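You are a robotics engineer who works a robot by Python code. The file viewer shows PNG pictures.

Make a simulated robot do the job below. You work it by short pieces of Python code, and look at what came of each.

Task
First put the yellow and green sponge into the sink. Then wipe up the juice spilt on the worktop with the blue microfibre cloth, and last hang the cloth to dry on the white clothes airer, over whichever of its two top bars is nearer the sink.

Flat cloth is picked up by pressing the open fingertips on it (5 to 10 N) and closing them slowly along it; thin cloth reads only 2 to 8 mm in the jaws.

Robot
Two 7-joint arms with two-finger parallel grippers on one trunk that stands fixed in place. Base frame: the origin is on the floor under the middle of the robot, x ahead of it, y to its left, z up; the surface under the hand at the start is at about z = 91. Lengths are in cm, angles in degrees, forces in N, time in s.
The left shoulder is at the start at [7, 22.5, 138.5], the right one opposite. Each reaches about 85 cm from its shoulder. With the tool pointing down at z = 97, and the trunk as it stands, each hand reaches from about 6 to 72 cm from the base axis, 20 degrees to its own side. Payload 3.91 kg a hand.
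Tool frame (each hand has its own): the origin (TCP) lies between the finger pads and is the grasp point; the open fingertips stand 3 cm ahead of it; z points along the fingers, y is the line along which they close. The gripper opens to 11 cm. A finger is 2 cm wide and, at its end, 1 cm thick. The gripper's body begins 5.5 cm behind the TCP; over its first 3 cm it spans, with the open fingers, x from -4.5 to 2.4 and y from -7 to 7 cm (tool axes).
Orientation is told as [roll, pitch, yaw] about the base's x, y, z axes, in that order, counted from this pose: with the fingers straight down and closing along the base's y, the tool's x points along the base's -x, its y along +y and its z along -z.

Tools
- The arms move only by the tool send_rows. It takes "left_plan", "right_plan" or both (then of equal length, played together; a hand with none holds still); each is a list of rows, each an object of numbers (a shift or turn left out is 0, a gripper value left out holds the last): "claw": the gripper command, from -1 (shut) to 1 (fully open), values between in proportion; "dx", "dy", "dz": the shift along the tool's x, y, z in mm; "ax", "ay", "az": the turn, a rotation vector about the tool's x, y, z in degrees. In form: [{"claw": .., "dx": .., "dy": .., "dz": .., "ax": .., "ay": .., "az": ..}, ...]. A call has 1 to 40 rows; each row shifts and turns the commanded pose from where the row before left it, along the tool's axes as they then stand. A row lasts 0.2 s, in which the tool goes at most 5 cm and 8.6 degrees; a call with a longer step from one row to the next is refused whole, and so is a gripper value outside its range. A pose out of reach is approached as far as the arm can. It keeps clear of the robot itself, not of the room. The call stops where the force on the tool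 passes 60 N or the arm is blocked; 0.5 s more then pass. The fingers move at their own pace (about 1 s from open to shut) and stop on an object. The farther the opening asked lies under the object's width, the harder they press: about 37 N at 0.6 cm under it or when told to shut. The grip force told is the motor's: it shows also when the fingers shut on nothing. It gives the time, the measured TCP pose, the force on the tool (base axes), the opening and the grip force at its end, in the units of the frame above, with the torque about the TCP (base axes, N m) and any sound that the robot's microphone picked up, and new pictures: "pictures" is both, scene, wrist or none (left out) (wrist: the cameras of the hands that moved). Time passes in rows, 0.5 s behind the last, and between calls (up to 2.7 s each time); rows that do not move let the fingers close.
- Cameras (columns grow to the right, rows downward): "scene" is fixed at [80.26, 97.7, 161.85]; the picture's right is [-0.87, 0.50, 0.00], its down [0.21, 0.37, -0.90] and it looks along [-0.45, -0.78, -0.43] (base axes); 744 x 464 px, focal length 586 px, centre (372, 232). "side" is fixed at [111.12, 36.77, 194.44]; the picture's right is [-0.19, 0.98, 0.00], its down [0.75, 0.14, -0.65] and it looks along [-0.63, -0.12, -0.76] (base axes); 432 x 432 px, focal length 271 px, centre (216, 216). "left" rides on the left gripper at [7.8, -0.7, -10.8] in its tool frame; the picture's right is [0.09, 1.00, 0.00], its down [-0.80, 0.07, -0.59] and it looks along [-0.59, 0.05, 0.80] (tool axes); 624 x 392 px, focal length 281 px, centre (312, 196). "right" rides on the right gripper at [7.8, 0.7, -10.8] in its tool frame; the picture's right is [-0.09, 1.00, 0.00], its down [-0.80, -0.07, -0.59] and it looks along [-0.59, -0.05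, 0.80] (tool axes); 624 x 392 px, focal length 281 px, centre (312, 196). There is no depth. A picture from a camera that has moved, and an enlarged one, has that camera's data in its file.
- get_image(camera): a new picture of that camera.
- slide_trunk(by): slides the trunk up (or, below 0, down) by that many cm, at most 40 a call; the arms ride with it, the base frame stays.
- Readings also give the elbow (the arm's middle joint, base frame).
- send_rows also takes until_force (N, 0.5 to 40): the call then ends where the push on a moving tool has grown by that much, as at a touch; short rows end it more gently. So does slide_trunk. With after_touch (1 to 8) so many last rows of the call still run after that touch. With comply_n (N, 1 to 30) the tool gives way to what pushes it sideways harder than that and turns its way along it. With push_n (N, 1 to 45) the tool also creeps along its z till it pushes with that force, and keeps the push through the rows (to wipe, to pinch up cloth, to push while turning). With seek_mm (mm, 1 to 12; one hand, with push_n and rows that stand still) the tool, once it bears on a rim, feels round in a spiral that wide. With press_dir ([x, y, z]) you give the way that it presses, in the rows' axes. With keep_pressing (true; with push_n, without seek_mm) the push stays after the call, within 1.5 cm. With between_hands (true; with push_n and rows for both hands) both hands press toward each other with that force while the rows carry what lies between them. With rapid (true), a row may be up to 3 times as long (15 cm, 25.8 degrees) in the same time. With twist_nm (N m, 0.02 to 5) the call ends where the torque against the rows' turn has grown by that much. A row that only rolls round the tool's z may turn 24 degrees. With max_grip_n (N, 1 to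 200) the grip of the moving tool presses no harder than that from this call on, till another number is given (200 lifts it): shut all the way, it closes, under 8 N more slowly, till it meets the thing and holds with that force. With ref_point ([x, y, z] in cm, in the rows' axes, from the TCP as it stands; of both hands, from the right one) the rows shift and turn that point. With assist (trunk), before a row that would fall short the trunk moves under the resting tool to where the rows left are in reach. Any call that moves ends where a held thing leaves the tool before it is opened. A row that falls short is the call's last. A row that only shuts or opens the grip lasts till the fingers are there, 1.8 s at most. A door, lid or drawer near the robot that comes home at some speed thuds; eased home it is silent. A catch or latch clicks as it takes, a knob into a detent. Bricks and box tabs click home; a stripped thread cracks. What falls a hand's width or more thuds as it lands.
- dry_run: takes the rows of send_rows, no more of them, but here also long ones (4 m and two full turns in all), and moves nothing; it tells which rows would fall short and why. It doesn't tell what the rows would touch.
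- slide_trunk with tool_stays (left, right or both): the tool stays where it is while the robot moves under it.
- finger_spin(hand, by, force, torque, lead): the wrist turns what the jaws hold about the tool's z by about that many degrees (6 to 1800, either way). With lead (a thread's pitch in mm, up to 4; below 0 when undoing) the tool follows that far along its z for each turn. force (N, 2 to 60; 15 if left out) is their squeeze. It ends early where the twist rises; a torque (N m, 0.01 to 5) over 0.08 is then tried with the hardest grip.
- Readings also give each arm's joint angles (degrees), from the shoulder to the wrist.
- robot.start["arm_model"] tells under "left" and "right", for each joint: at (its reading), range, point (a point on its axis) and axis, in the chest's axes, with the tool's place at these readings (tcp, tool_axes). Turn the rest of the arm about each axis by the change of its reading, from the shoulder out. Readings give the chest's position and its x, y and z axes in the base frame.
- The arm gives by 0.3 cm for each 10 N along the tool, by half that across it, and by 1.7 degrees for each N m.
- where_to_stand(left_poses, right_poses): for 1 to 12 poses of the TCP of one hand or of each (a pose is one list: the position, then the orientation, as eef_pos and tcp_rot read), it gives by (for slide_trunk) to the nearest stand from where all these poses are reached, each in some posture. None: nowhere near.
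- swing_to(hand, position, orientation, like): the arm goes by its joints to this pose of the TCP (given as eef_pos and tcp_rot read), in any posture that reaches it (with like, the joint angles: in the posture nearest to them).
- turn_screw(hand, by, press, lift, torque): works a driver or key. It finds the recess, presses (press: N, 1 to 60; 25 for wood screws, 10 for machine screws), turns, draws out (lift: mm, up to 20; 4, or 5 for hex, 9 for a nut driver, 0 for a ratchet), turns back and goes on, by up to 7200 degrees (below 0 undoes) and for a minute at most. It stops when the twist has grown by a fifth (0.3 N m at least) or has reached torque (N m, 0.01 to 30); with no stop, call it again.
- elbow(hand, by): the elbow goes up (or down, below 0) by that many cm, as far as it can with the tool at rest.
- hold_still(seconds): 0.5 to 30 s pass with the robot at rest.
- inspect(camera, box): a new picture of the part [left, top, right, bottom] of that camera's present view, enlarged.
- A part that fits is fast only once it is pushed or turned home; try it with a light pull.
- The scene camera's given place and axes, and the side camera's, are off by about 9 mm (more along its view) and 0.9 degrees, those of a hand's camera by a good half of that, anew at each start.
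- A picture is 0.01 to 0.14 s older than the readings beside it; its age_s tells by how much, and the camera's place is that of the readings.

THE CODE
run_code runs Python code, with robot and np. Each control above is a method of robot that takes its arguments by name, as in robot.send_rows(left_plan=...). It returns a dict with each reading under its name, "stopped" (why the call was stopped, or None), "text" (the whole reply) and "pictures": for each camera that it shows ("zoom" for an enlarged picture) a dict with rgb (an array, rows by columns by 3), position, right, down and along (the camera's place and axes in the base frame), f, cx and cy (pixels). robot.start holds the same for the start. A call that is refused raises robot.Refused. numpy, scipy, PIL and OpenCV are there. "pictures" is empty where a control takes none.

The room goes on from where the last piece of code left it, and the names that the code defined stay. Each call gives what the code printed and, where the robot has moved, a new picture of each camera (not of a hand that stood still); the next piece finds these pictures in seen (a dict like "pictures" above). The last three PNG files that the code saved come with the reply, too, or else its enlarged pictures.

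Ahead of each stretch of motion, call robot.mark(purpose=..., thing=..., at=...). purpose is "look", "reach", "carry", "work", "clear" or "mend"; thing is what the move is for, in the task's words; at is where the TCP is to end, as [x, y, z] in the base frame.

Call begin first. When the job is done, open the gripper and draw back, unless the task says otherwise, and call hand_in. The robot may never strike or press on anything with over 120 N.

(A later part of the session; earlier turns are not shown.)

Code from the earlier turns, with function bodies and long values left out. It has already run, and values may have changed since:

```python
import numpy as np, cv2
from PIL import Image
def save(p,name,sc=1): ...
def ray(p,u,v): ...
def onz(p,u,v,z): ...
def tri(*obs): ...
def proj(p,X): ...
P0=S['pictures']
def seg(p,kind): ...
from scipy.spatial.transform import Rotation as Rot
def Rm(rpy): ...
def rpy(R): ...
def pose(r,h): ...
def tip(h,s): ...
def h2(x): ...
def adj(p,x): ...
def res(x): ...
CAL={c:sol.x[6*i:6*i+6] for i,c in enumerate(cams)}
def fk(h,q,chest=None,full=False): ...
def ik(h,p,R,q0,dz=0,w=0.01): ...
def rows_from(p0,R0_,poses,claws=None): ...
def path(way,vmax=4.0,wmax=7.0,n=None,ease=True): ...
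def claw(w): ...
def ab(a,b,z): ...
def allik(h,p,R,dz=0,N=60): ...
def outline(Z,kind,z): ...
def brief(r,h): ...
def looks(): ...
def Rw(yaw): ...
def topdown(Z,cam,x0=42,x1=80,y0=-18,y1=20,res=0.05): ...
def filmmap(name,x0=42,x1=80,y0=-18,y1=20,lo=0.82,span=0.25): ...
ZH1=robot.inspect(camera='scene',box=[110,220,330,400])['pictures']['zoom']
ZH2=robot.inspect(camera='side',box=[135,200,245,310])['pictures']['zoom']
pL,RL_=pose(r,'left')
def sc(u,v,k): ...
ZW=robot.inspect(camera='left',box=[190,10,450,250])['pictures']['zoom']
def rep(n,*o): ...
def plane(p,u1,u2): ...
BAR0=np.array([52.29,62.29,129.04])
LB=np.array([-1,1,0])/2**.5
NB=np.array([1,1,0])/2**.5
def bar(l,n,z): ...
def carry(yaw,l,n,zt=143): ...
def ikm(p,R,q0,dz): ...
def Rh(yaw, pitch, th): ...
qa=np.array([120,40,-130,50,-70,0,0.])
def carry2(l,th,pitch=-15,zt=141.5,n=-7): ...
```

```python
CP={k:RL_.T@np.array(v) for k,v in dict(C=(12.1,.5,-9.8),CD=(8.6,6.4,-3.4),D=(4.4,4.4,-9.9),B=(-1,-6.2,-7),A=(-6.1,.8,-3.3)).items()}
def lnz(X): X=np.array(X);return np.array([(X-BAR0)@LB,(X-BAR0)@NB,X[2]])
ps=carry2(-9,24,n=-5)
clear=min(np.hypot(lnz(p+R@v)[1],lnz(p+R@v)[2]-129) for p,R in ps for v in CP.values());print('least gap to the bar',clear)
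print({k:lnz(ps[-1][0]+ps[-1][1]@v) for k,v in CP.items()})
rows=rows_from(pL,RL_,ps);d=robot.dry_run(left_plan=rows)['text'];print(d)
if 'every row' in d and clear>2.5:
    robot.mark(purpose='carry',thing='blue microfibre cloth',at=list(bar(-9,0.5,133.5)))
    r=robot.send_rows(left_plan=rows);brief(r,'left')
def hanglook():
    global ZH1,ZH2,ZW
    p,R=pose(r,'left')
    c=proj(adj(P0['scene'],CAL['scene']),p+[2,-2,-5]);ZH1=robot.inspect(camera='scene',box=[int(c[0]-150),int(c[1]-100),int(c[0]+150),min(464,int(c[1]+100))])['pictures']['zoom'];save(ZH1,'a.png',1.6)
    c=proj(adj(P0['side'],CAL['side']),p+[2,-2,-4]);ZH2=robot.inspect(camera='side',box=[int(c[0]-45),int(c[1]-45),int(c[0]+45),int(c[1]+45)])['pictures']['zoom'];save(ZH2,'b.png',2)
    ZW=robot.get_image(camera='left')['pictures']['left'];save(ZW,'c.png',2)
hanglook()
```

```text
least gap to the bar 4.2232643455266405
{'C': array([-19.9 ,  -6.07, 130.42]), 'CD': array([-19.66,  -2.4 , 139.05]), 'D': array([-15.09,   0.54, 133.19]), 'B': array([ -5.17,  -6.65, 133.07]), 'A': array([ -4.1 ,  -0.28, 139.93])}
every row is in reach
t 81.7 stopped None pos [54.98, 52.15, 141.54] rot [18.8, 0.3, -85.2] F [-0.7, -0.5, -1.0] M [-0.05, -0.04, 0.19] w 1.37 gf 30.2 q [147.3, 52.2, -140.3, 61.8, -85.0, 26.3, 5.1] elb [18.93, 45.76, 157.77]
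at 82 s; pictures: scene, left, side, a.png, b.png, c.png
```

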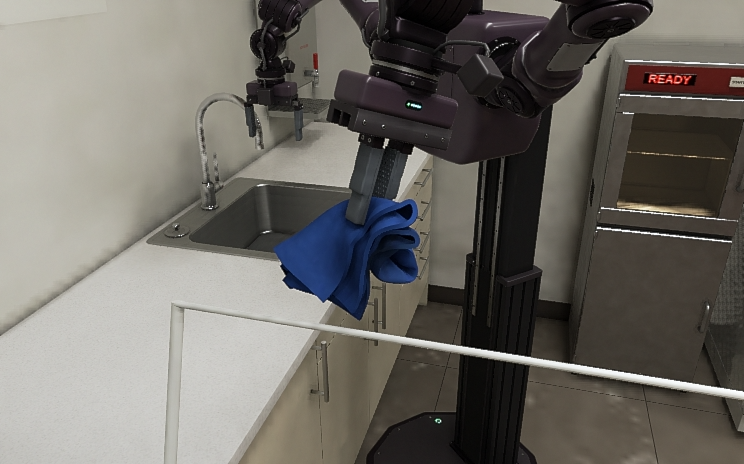

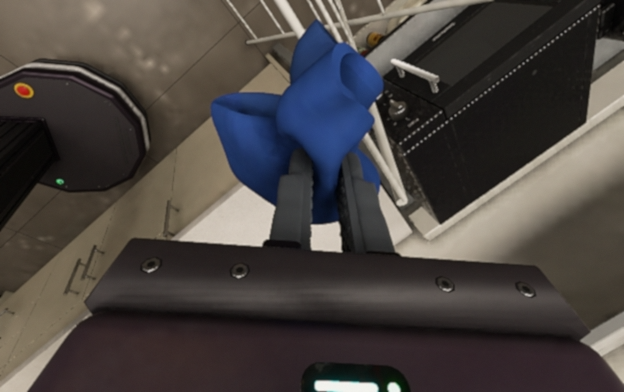

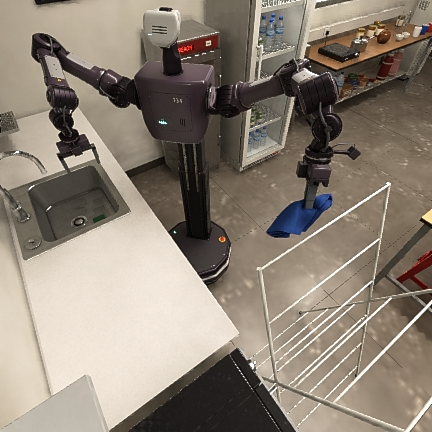

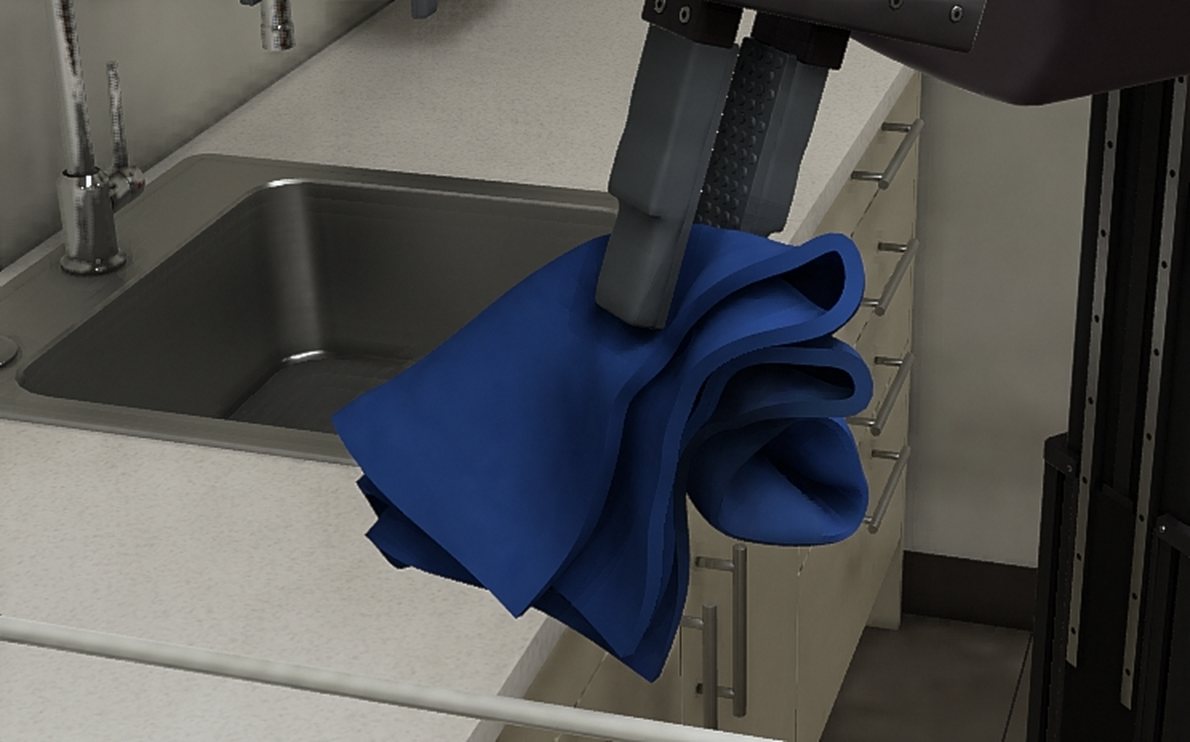

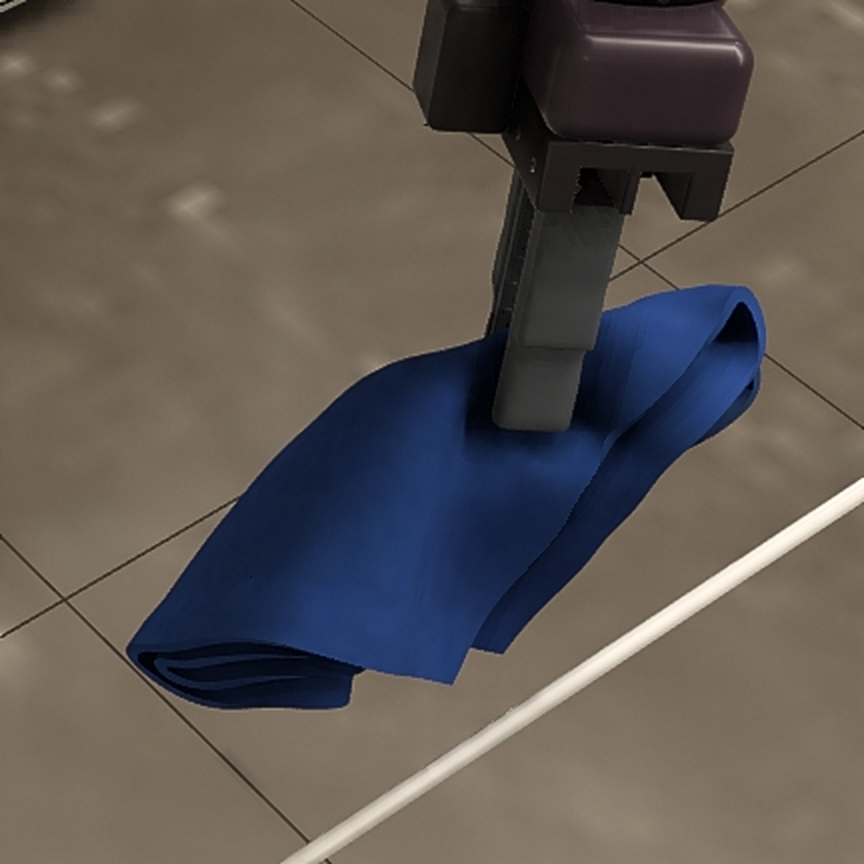

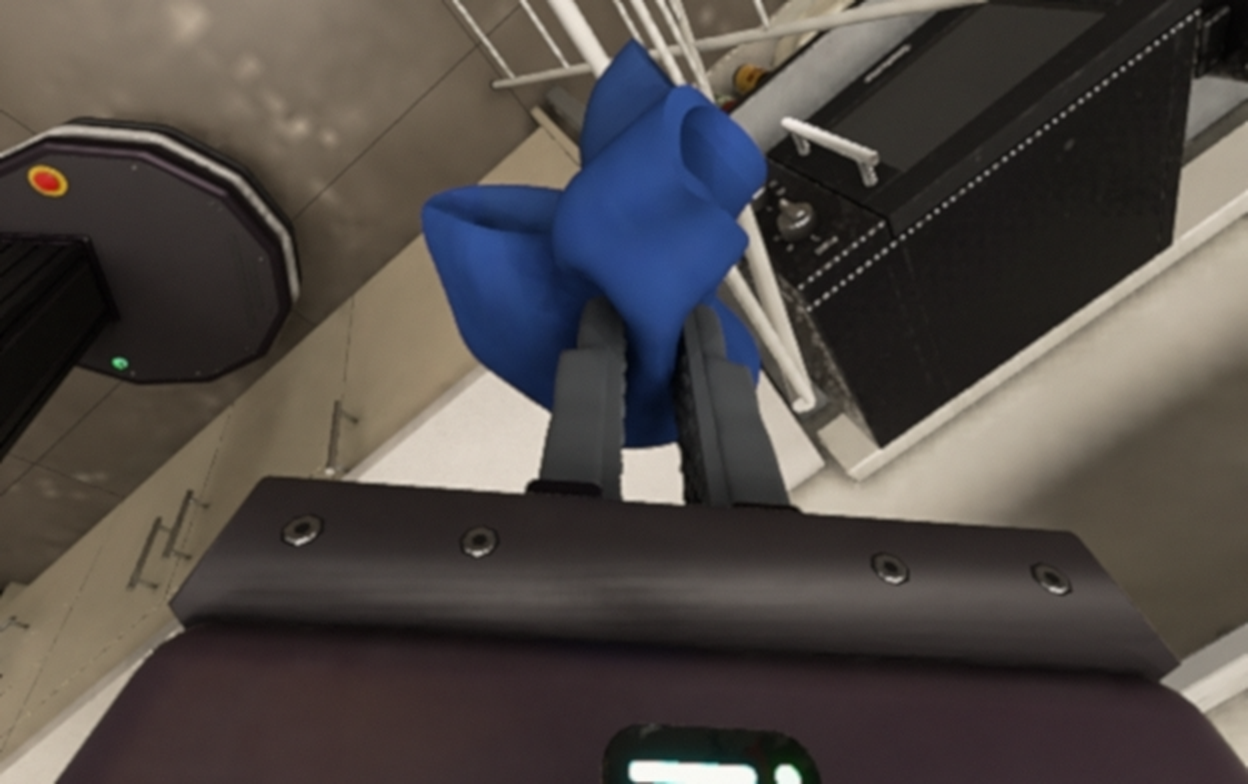

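```python
pL,RL_=pose(r,'left')
a=adj(ZH1,CAL['scene']);b=adj(ZH2,CAL['side']);Wc=dict(ZW);Wc['cx']+=9;Wc['cy']+=5
print('TCP',lnz(pL))
for x in (-1,1):
    X=pL+RL_@np.array([x,0.69+1.0,3]);print('D finger tip corner',lnz(X),proj(a,X)*1.6,proj(b,X)*2)
print('tipB',lnz(pL+RL_@np.array([0,-1.2,3])))
def rep(n,*o):
    X,e=tri(*o);print(n,lnz(X),e,'scene',(proj(a,X)*1.6).round(0),'side',(proj(b,X)*2).round(0),'wrist',(proj(Wc,X)*2).round(0));return X
rep('finger corner',(a,*sc(597,300,1.6)),(b,*sc(495,425,2)))
rep('finger corner2',(a,*sc(645,328,1.6)),(b,*sc(568,430,2)))
rep('D1',(a,*sc(517,615,1.6)),(b,*sc(455,683,2)))
rep('D2',(a,*sc(632,657,1.6)),(b,*sc(503,652,2)))
rep('D3',(a,*sc(653,681,1.6)),(b,*sc(503,652,2)))
for q in ((334,415),(360,480),(367,535),(400,567)):
    for s in ((130,650),(220,708),(350,705),(250,642)):
        X,e=tri((a,*sc(*q,1.6)),(b,*sc(*s,2)))
        if e[0]<0.5: print(q,s,lnz(X),e)
rep('A',(a,*sc(845,245,1.6)),(b,*sc(745,295,2)),(Wc,*sc(690,95,2)))
rep('A2',(a,*sc(868,390,1.6)),(Wc,*sc(634,42,2)))
rep('B',(a,*sc(860,520,1.6)),(Wc,*sc(425,212,2)))
print('bar in wrist',[(proj(Wc,bar(l,0,129.04))*2).round(0) for l in (-29.3,-20,-10,-5,0)])
print('bar in scene',[(proj(a,bar(l,0,129.04))*1.6).round(0) for l in (-25,-20,-10)])
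print('bar in side',[(proj(b,bar(l,0,129.04))*2).round(0) for l in (-20,-10,0)])
```

```text
TCP [ -9.07  -5.27 141.54]
D finger tip corner [-11.48  -3.95 139.24] [593.27 303.54] [493.04 420.95]
D finger tip corner [ -9.96  -2.65 139.25] [635.01 329.76] [564.03 425.52]
tipB [ -8.95  -5.39 138.31]
finger corner [-11.45  -3.9  139.27] [0.11, 0.11] scene [594. 303.] side [495. 421.] wrist [701. 363.]
finger corner2 [ -9.79  -2.63 139.21] [0.14, 0.14] scene [641. 332.] side [568. 424.] wrist [708. 297.]
D1 [-13.08  -1.32 131.03] [0.13, 0.13] scene [513. 619.] side [455. 678.] wrist [689. 241.]
D2 [-10.08  -1.8  129.89] [0.17, 0.17] scene [628. 662.] side [503. 646.] wrist [631. 184.]
D3 [ -9.54  -2.06 129.11] [0.11, 0.11] scene [650. 684.] side [503. 648.] wrist [613. 173.]
(334, 415) (130, 650) [-21.13  -7.3  132.74] [0.42, 0.42]
(334, 415) (250, 642) [-19.47  -4.38 134.61] [0.17, 0.17]
(360, 480) (130, 650) [-20.34  -7.84 130.8 ] [0.05, 0.05]
(360, 480) (250, 642) [-18.69  -4.81 132.83] [0.28, 0.28]
(367, 535) (220, 708) [-19.11  -5.04 130.42] [0.21, 0.21]
(367, 535) (350, 705) [-17.43  -1.82 132.6 ] [0.06, 0.06]
(400, 567) (220, 708) [-18.37  -5.56 129.2 ] [0.18, 0.18]
(400, 567) (350, 705) [-16.7   -2.25 131.5 ] [0.02, 0.02]
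A [ -4.38  -1.55 142.36] [0.21, 0.37, 0.43] scene [846. 254.] side [759. 292.] wrist [685. 125.]
A2 [ -3.7   -0.93 139.21] [0.05, 0.05] scene [866. 389.] side [757. 372.] wrist [632.  39.]
B [ -5.22  -8.   131.57] [0.09, 0.09] scene [857. 519.] side [479. 423.] wrist [422. 210.]
bar in wrist [array([820., 402.]), array([760., 307.]), array([658., 147.]), array([582.,  26.]), array([ 475., -143.])]
bar in scene [array([ 96., 644.]), array([260., 670.]), array([610., 727.])]
bar in side [array([307., 855.]), array([541., 699.]), array([755., 558.])]
at 82 s; pictures: none, as the robot has not moved
```

```python
ZE1=robot.inspect(camera='scene',box=[262,228,392,328])['pictures']['zoom']
ZE2=robot.inspect(camera='side',box=[260,195,320,255])['pictures']['zoom']
def bright(Z,k,g=0.55):
    im=np.asarray(Z['rgb']).astype(np.float32)/255
    return cv2.resize((im**g*255).astype(np.uint8),None,fx=k,fy=k,interpolation=cv2.INTER_CUBIC)
i1=bright(ZE1,2);i2=bright(ZE2,2.4)
a1=adj(ZE1,CAL['scene']);b1=adj(ZE2,CAL['side'])
for s,col in (((350,705),(255,0,0)),((220,708),(0,255,0)),((130,650),(255,255,0))):
    o,d=ray(b,*sc(*s,2))
    for z in range(126,137):
        X=o+d*(z-o[2])/d[2];q=(proj(a1,X)*2).astype(int);cv2.circle(i1,tuple(q.tolist()),3,col,-1);cv2.putText(i1,str(z-100),(int(q[0])+3,int(q[1])-4),0,0.4,col,1)
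Image.fromarray(i1).save('a.png');Image.fromarray(i2).save('b.png')
```

```text
at 82 s; pictures: a.png, b.png
```

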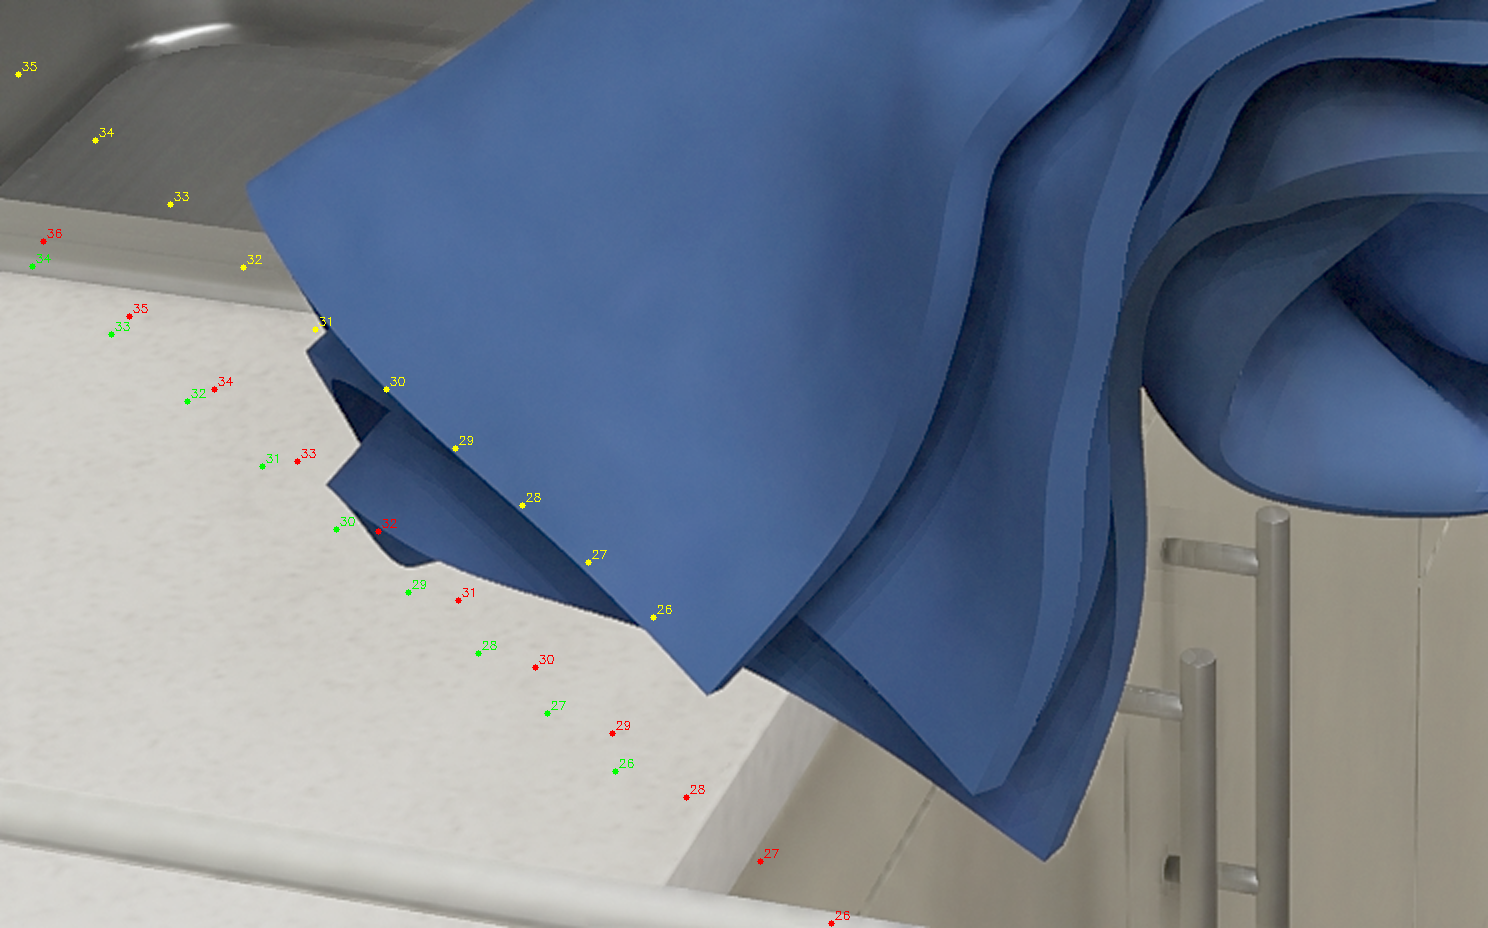

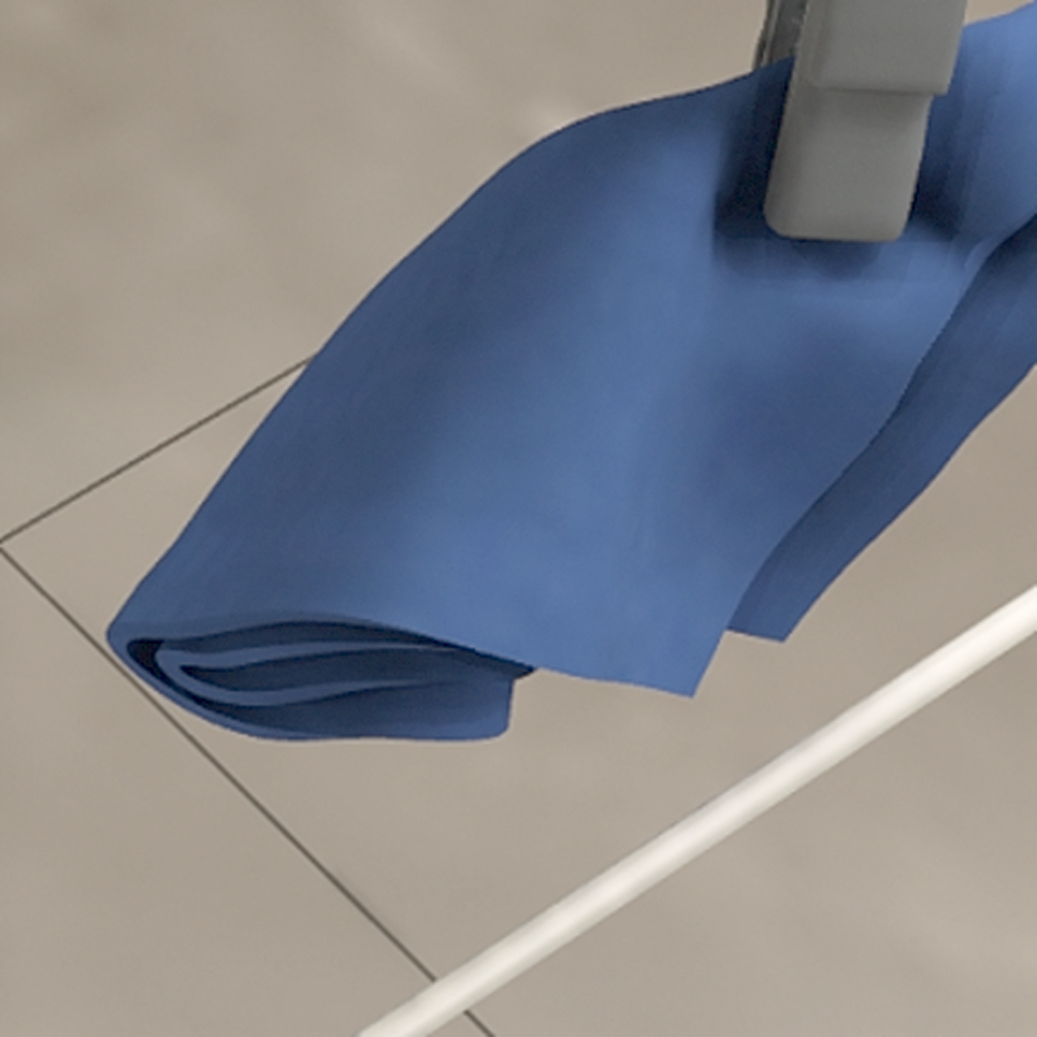

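```python
print(r['trunk travel left (down, up)'])
o=np.array([0,0,1.9])
for th1,th2,pt in ((24,18,-15),(24,14,-15),(20,14,-15),(24,18,-20)):
    R1=Rh(-95,pt,th1);R2=Rh(-95,pt,th2)
    ps=[(bar(-9,-3.2,143.3),Rh(-89,pt,24)),(bar(-9,-1.3,143.2),R1),(bar(-9,-1.3,140),R1),(bar(-9,-0.8,137),Rh(-95,pt,(th1+th2)/2)),(bar(-9,0.3,134),R2),(bar(-9,1.5,132.5),R2),(bar(-9,0,140),R1)]
    print(th1,th2,pt,rpy(R2),robot.dry_run(left_plan=rows_from(pL,RL_,[(p-o,R) for p,R in ps]))['text'][:170])
```

```text
[-92.0, 2.0]
24 18 -15 [ 11.46  -1.   -96.61] left hand would fall short: row 2, 6 (row 2: joint 3, 5 at its end (1 is at the shoulder); short by 0.7 cm and 2.0 degrees; another posture of the arm reaches the last po
24 14 -15 [  8.97  -4.14 -96.5 ] left hand would fall short: row 2, 5, 6, 7 (row 2: joint 3, 5 at its end (1 is at the shoulder); short by 0.7 cm and 2.0 degrees; another posture of the arm reaches the l
20 14 -15 [  8.97  -4.14 -96.5 ] left hand would fall short: row 2, 3, 4, 5, 6, 7 (row 2: joint 3, 5 at its end (1 is at the shoulder); short by 1.5 cm and 6.0 degrees; another posture of the arm reaches
24 18 -20 [ 11.52  -5.9  -97.61] left hand would fall short: row 2, 4, 5, 6, 7 (row 2: joint 3, 5 at its end (1 is at the shoulder); short by 2.0 cm and 6.0 degrees; another posture of the arm reaches th
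at 82 s; pictures: scene, side
```

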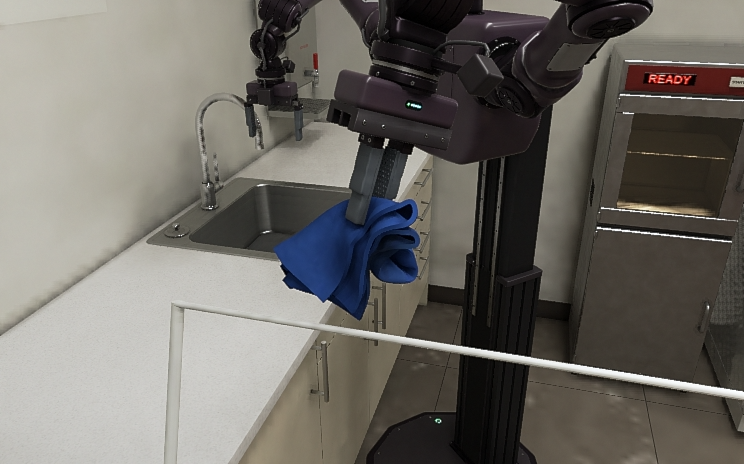

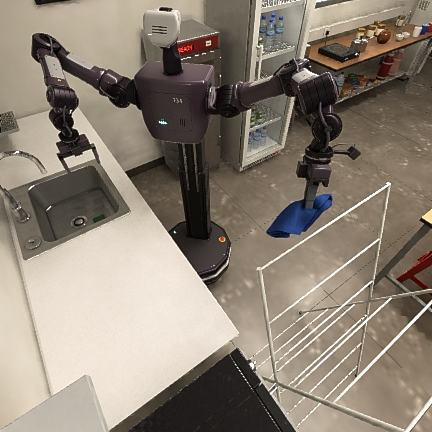

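```python
def Rq(th,spin,pt=-15): return Rh(-83,pt,th)@Rot.from_rotvec([0,0,np.radians(spin)]).as_matrix()
R1=Rq(25,12)
ps=[(bar(-9,-4.3,143.3),Rq(24.3,3)),(bar(-9,-2.8,143.2),Rq(24.7,8)),(bar(-9,-1.3,143.0),R1),(bar(-9,-1.3,140),Rq(22,12)),(bar(-9,-0.8,137),Rq(20,12)),(bar(-9,0.3,134),Rq(17,12)),(bar(-9,1.5,132.5),Rq(18,12)),(bar(-9,0,140),R1)]
d=robot.dry_run(left_plan=rows_from(pL,RL_,[(p-o,R) for p,R in ps]))['text'];print(d)
if 'every row' in d:
    robot.mark(purpose='carry',thing='blue microfibre cloth',at=list(bar(-9,0.3,134)))
    r=robot.slide_trunk(by=1.9);brief(r,'left')
    pL,RL_=pose(r,'left')
    ps=path([(pL,RL_),(bar(-9,-1.3,143.0),R1)],vmax=1.0,wmax=3)
    r=robot.send_rows(left_plan=rows_from(pL,RL_,ps));brief(r,'left');print(lnz(r['left_eef_pos']))
    hanglook()
```

```text
every row is in reach
t 83.2 stopped None pos [54.91, 52.29, 143.39] rot [18.8, 0.3, -85.2] F [0.5, -0.4, 0.0] M [-0.06, -0.02, 0.23] w 1.37 gf 30.4 q [148.1, 51.7, -142.5, 62.3, -83.8, 27.7, 5.7] elb [18.74, 45.29, 159.92]
t 85.3 stopped None pos [57.8, 55.09, 143.02] rot [18.8, 5.0, -96.8] F [-0.1, 0.4, -1.3] M [-0.11, -0.01, 0.18] w 1.36 gf 30.2 q [140.5, 45.1, -146.3, 48.5, -79.6, 35.1, -11.9] elb [22.2, 43.19, 160.2]
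[ -8.99  -1.2  143.02]
at 87 s; pictures: scene, right, left, side, a.png, b.png, c.png
```

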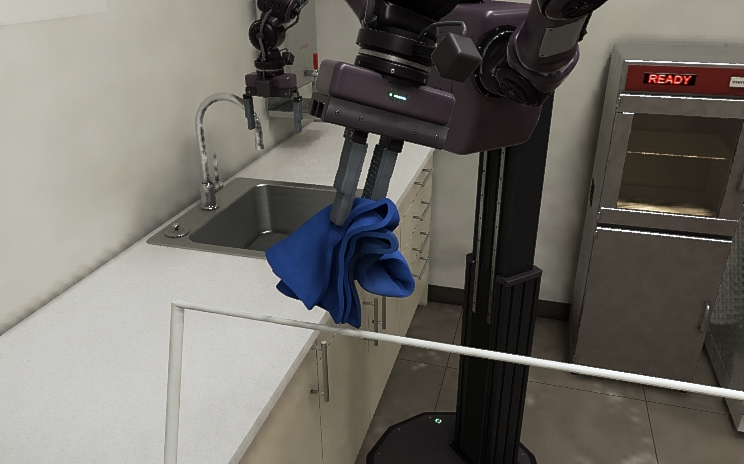

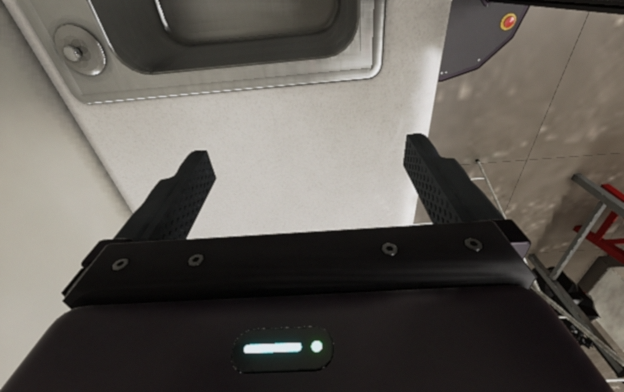

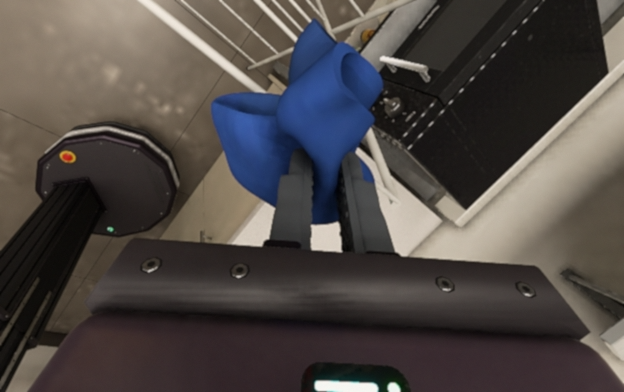

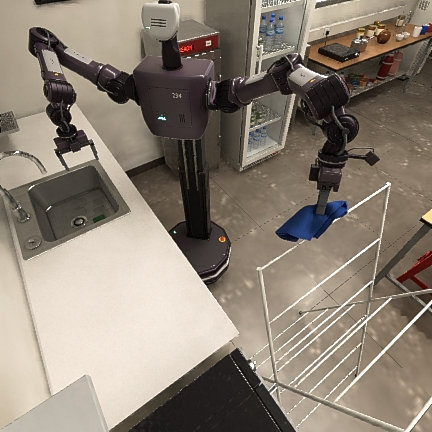

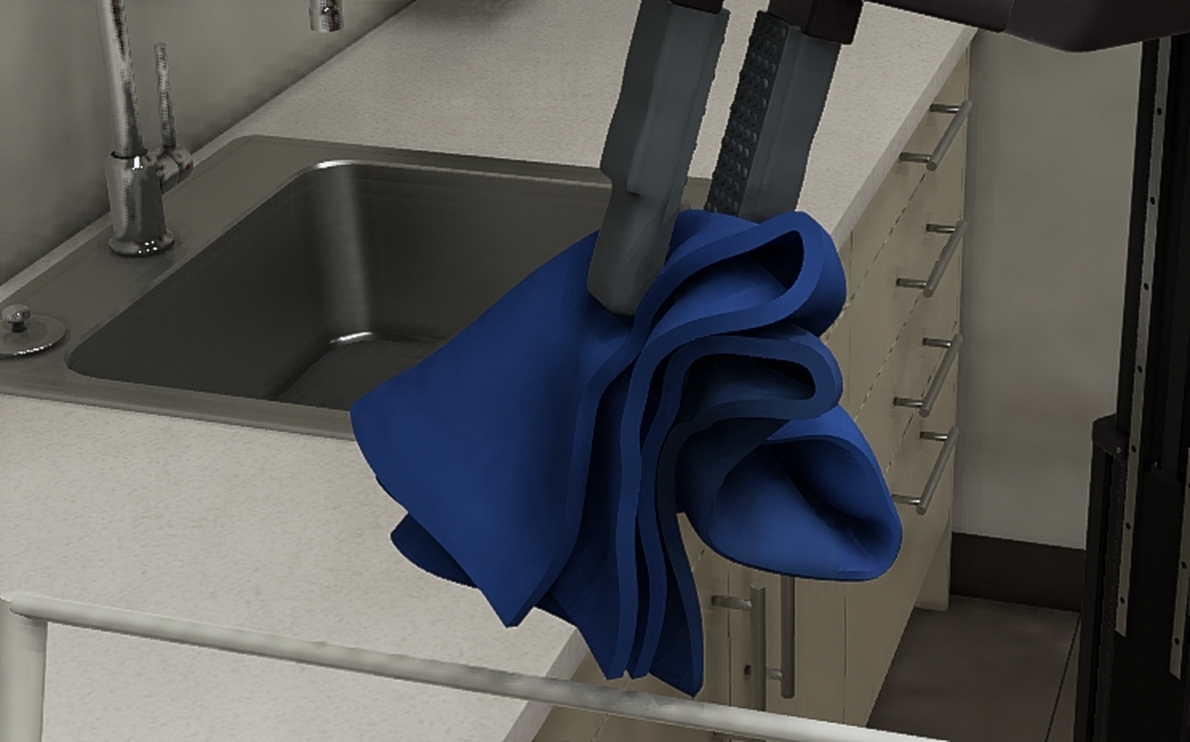

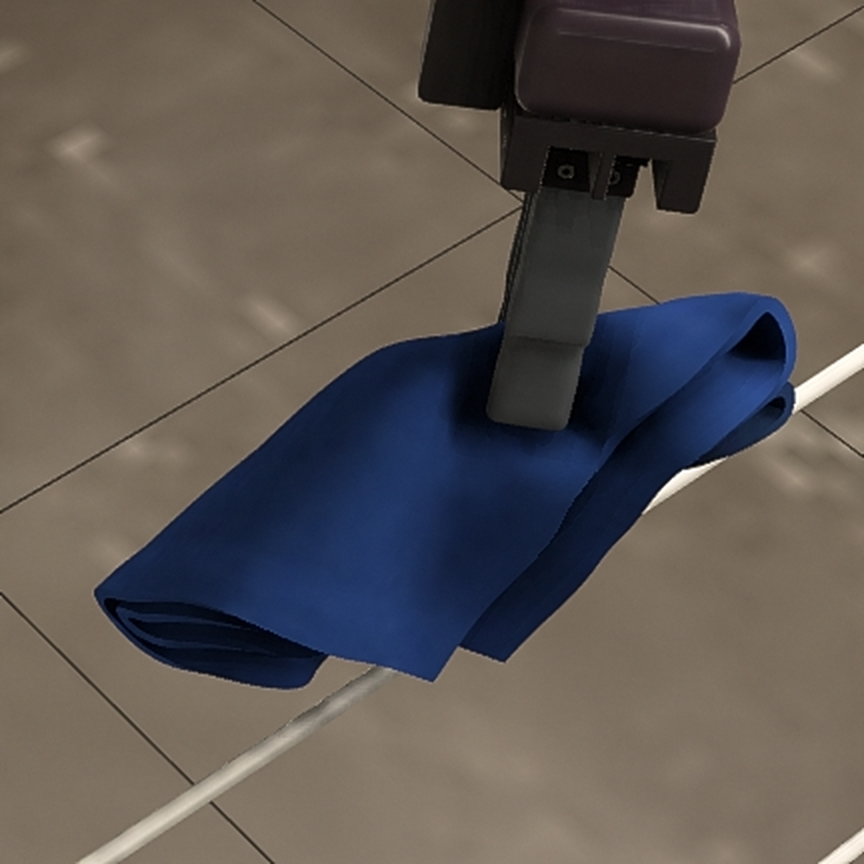

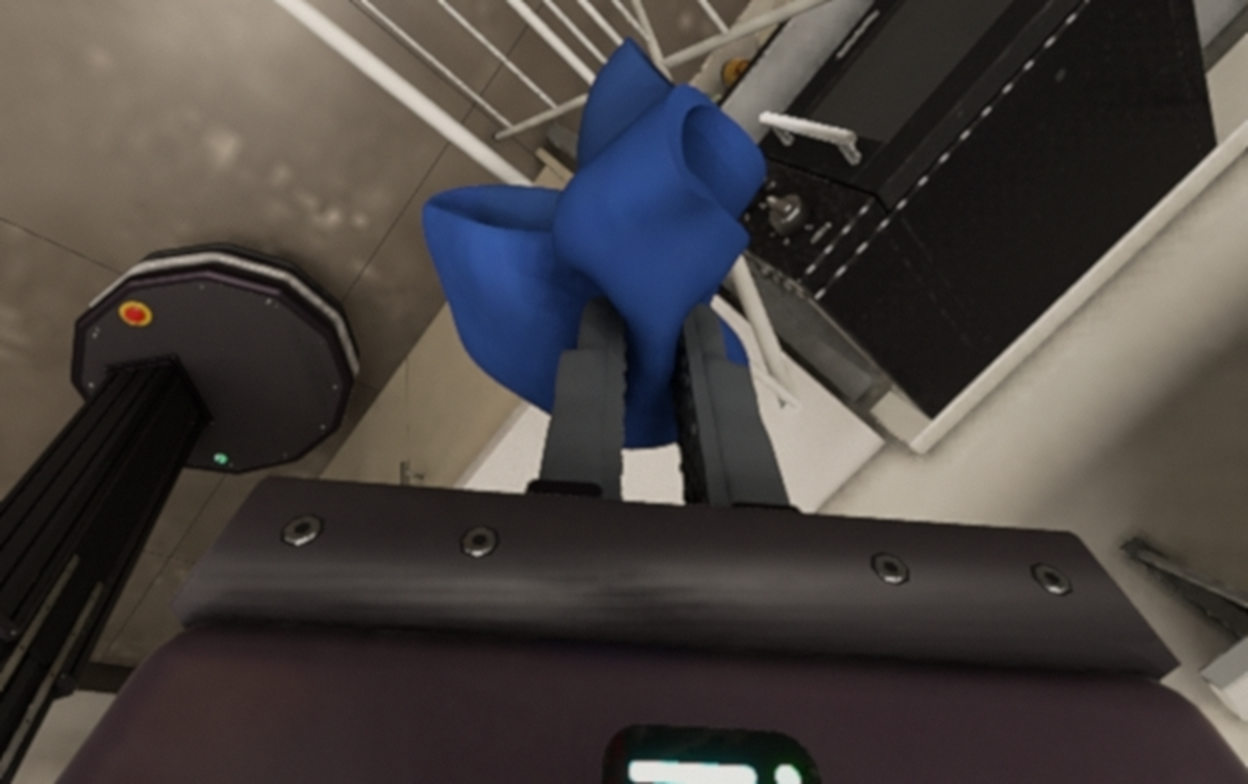

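```python
a_old,b_old,W_old=a,b,Wc
pL,RL_=pose(r,'left')
a=adj(ZH1,CAL['scene']);b=adj(ZH2,CAL['side']);Wc=dict(ZW);Wc['cx']+=9;Wc['cy']+=5
rep('D4top',(a,*sc(512,625,1.6)),(b,*sc(433,681,2)))
rep('D3',(a,*sc(615,677,1.6)),(b,*sc(505,660,2)))
rep('kink',(a,*sc(391,538,1.6)),(b,*sc(303,686,2)))
rep('B',(a,*sc(895,545,1.6)),(Wc,*sc(425,210,2)))
for nm,cam,q in (('L1 now',a,(695,695)),('L2 now',a,(640,677)),('L1 before',a_old,(653,681))):
    o_,d=ray(cam,*sc(*q,1.6));print(nm)
    for n in ((-2,-1,0,1,2) if 'now' in nm else (-6,-5,-4,-3,-2)):
        t=(n-(o_-BAR0)@NB)/(d@NB);X=o_+d*t
        print('  ',lnz(X),'side',(proj(b if 'now' in nm else b_old,X)*2).round(0),'wrist',(proj(Wc if 'now' in nm else W_old,X)*2).round(0))
ZE1=robot.inspect(camera='scene',box=[270,235,420,345])['pictures']['zoom']
ZE2=robot.inspect(camera='side',box=[272,192,352,252])['pictures']['zoom']
Image.fromarray(bright(ZE1,2)).save('a.png');Image.fromarray(bright(ZE2,2.4)).save('b.png')
```

```text
D4top [-13.2    2.12 132.24] [0.16, 0.16] scene [507. 630.] side [433. 675.] wrist [682. 247.]
D3 [-10.34   2.58 131.52] [0.14, 0.14] scene [611. 681.] side [505. 655.] wrist [635. 191.]
kink [-17.13   0.46 133.21] [0.15, 0.15] scene [387. 542.] side [303. 680.] wrist [725. 334.]
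B [ -4.26  -2.42 133.46] [0.09, 0.09] scene [898. 545.] side [532. 421.] wrist [427. 211.]
L1 now
   [ -9.64  -2.   128.19] side [380. 611.] wrist [538. 248.]
   [ -9.32  -1.   128.92] side [416. 613.] wrist [549. 230.]
   [ -9.01   0.   129.64] side [453. 615.] wrist [560. 211.]
   [ -8.69   1.   130.37] side [491. 618.] wrist [573. 191.]
   [ -8.37   2.   131.09] side [531. 620.] wrist [586. 168.]
L2 now
   [-11.2   -2.   128.49] side [347. 627.] wrist [566. 269.]
   [-10.84  -1.   129.21] side [384. 630.] wrist [577. 252.]
   [-10.49   0.   129.93] side [422. 632.] wrist [589. 234.]
   [-10.14   1.   130.65] side [461. 634.] wrist [601. 214.]
   [ -9.79   2.   131.37] side [501. 637.] wrist [615. 193.]
L1 before
   [-10.7   -6.   126.46] side [369. 635.] wrist [545. 234.]
   [-10.39  -5.   127.16] side [403. 637.] wrist [561. 220.]
   [-10.07  -4.   127.87] side [437. 640.] wrist [577. 205.]
   [ -9.76  -3.   128.57] side [472. 642.] wrist [595. 188.]
   [ -9.45  -2.   129.27] side [508. 645.] wrist [614. 171.]
at 87 s; pictures: a.png, b.png
```

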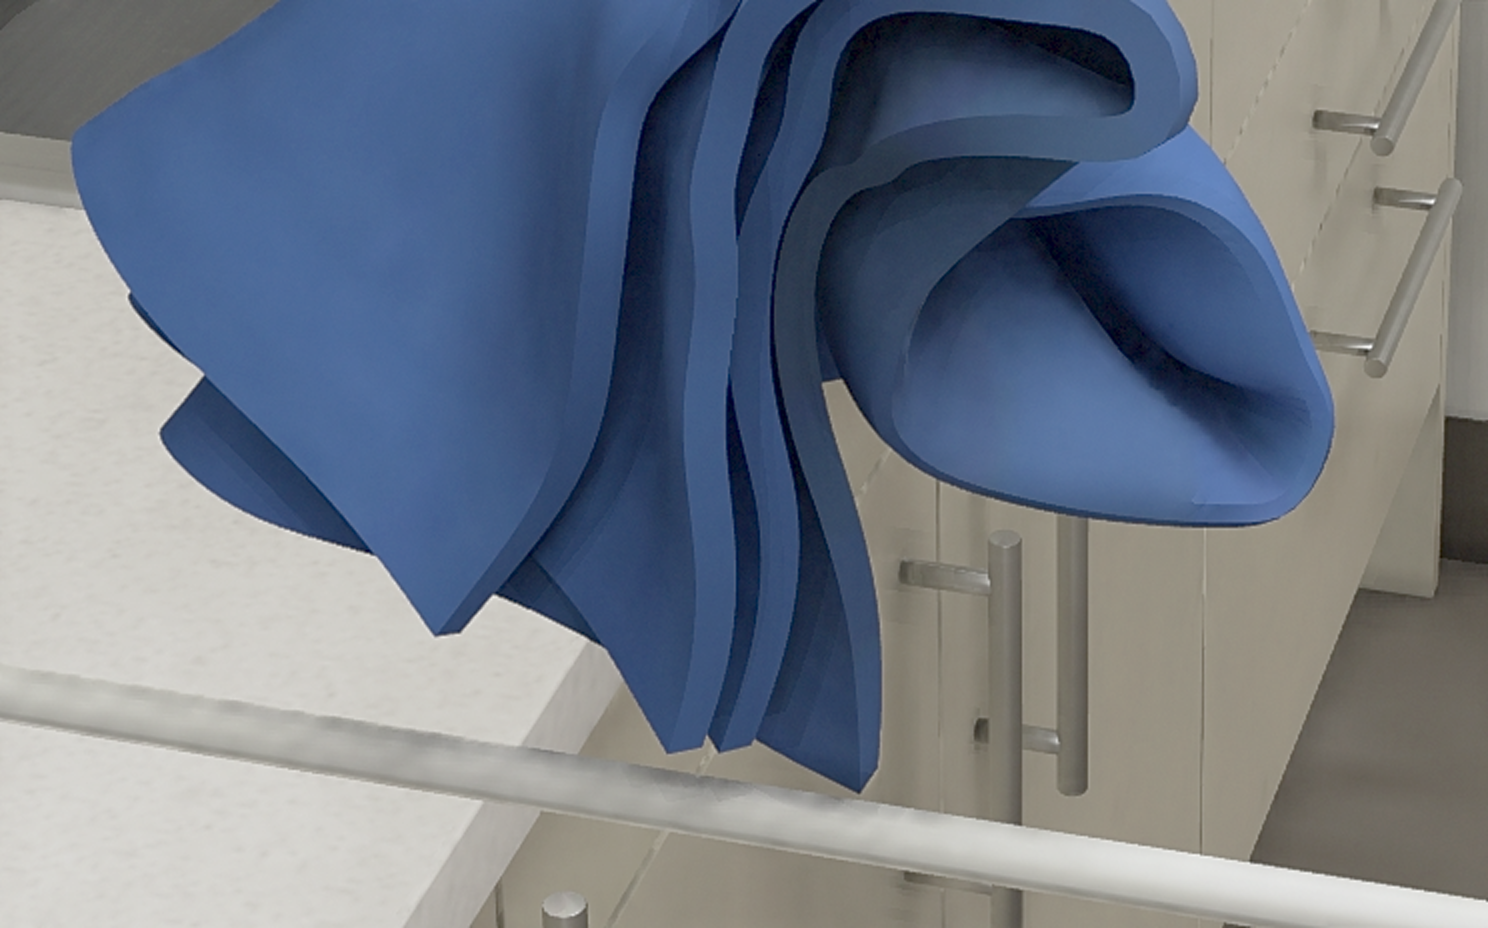

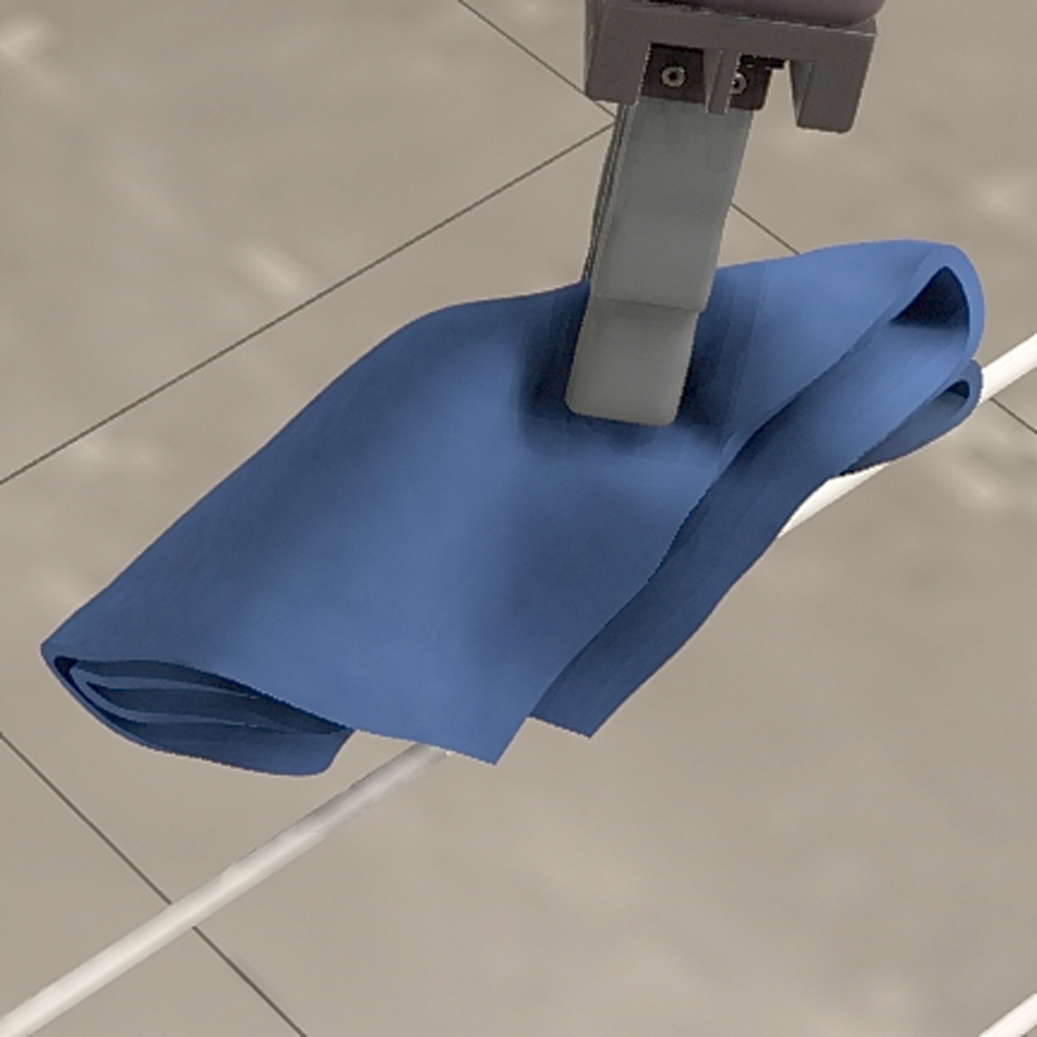

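```python
e1=adj(ZE1,CAL['scene'])
for q in ((1270,520),(1150,522),(1020,505),(920,465),(895,410),(915,310),(1010,215)):
    o_,d=ray(e1,*sc(*q,2));print(q,[(n,float(lnz(X)[0].round(1)),float(X[2].round(1)),(proj(Wc,X)*2).round(0).astype(int).tolist()) for n in (-3,-2,-1,0) for X in [o_+d*(n-(o_-BAR0)@NB)/(d@NB)]])
```

```text
(1270, 520) [(-3, -5.0, 132.0, [436, 227]), (-2, -4.8, 132.7, [447, 204]), (-1, -4.6, 133.3, [459, 180]), (0, -4.3, 133.9, [472, 153])]
(1150, 522) [(-3, -6.4, 131.8, [470, 248]), (-2, -6.1, 132.4, [481, 227]), (-1, -5.9, 133.1, [493, 204]), (0, -5.7, 133.7, [506, 179])]
(1020, 505) [(-3, -8.0, 131.8, [505, 271]), (-2, -7.7, 132.4, [516, 251]), (-1, -7.4, 133.0, [528, 230]), (0, -7.1, 133.7, [542, 206])]
(920, 465) [(-3, -9.2, 132.1, [531, 290]), (-2, -8.9, 132.7, [543, 272]), (-1, -8.6, 133.4, [556, 251]), (0, -8.3, 134.0, [570, 229])]
(895, 410) [(-3, -9.5, 132.8, [541, 301]), (-2, -9.1, 133.4, [553, 282]), (-1, -8.8, 134.0, [566, 261]), (0, -8.5, 134.7, [580, 238])]
(915, 310) [(-3, -9.2, 134.2, [542, 311]), (-2, -8.9, 134.8, [555, 291]), (-1, -8.6, 135.3, [569, 269]), (0, -8.3, 135.9, [584, 245])]
(1010, 215) [(-3, -8.1, 135.6, [522, 309]), (-2, -7.8, 136.1, [536, 287]), (-1, -7.5, 136.7, [551, 264]), (0, -7.2, 137.2, [567, 237])]
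at 87 s; pictures: none, as the robot has not moved
```

```python
key=[(-0.5,142.6,25,12),(-0.5,141.5,25,10),(-0.9,140.4,24,8),(-2.0,139.7,23,5),(-3.1,139.0,22,3),(-3.2,138.0,21,3),(-3.0,137.0,20,3)]
way=[(pL,RL_)]+[(bar(-9,n,z),Rq(th,sp)) for n,z,th,sp in key]
ps=path(way,vmax=0.7,wmax=2.5);rows=rows_from(pL,RL_,ps);d=robot.dry_run(left_plan=rows)['text'];print(len(rows),d)
if 'every row' in d:
    robot.mark(purpose='carry',thing='blue microfibre cloth',at=list(bar(-9,0.3,134)))
    r=robot.send_rows(left_plan=rows);brief(r,'left');print(lnz(r['left_eef_pos']))
    hanglook()
    Image.fromarray(bright(ZH1,1.8,0.65)).save('a.png');Image.fromarray(bright(ZH2,2,0.65)).save('b.png')
```

```text
14 every row is in reach
t 89.7 stopped None pos [56.4, 53.61, 137.06] rot [15.8, -1.5, -88.5] F [0.1, 0.0, 0.0] M [0.02, -0.12, -0.09] w 1.36 gf 30.0 q [137.8, 52.6, -140.8, 57.4, -79.4, 29.9, 1.0] elb [21.13, 45.52, 157.69]
[ -9.04  -3.23 137.06]
at 91 s; pictures: scene, left, side, c.png, a.png, b.png
```

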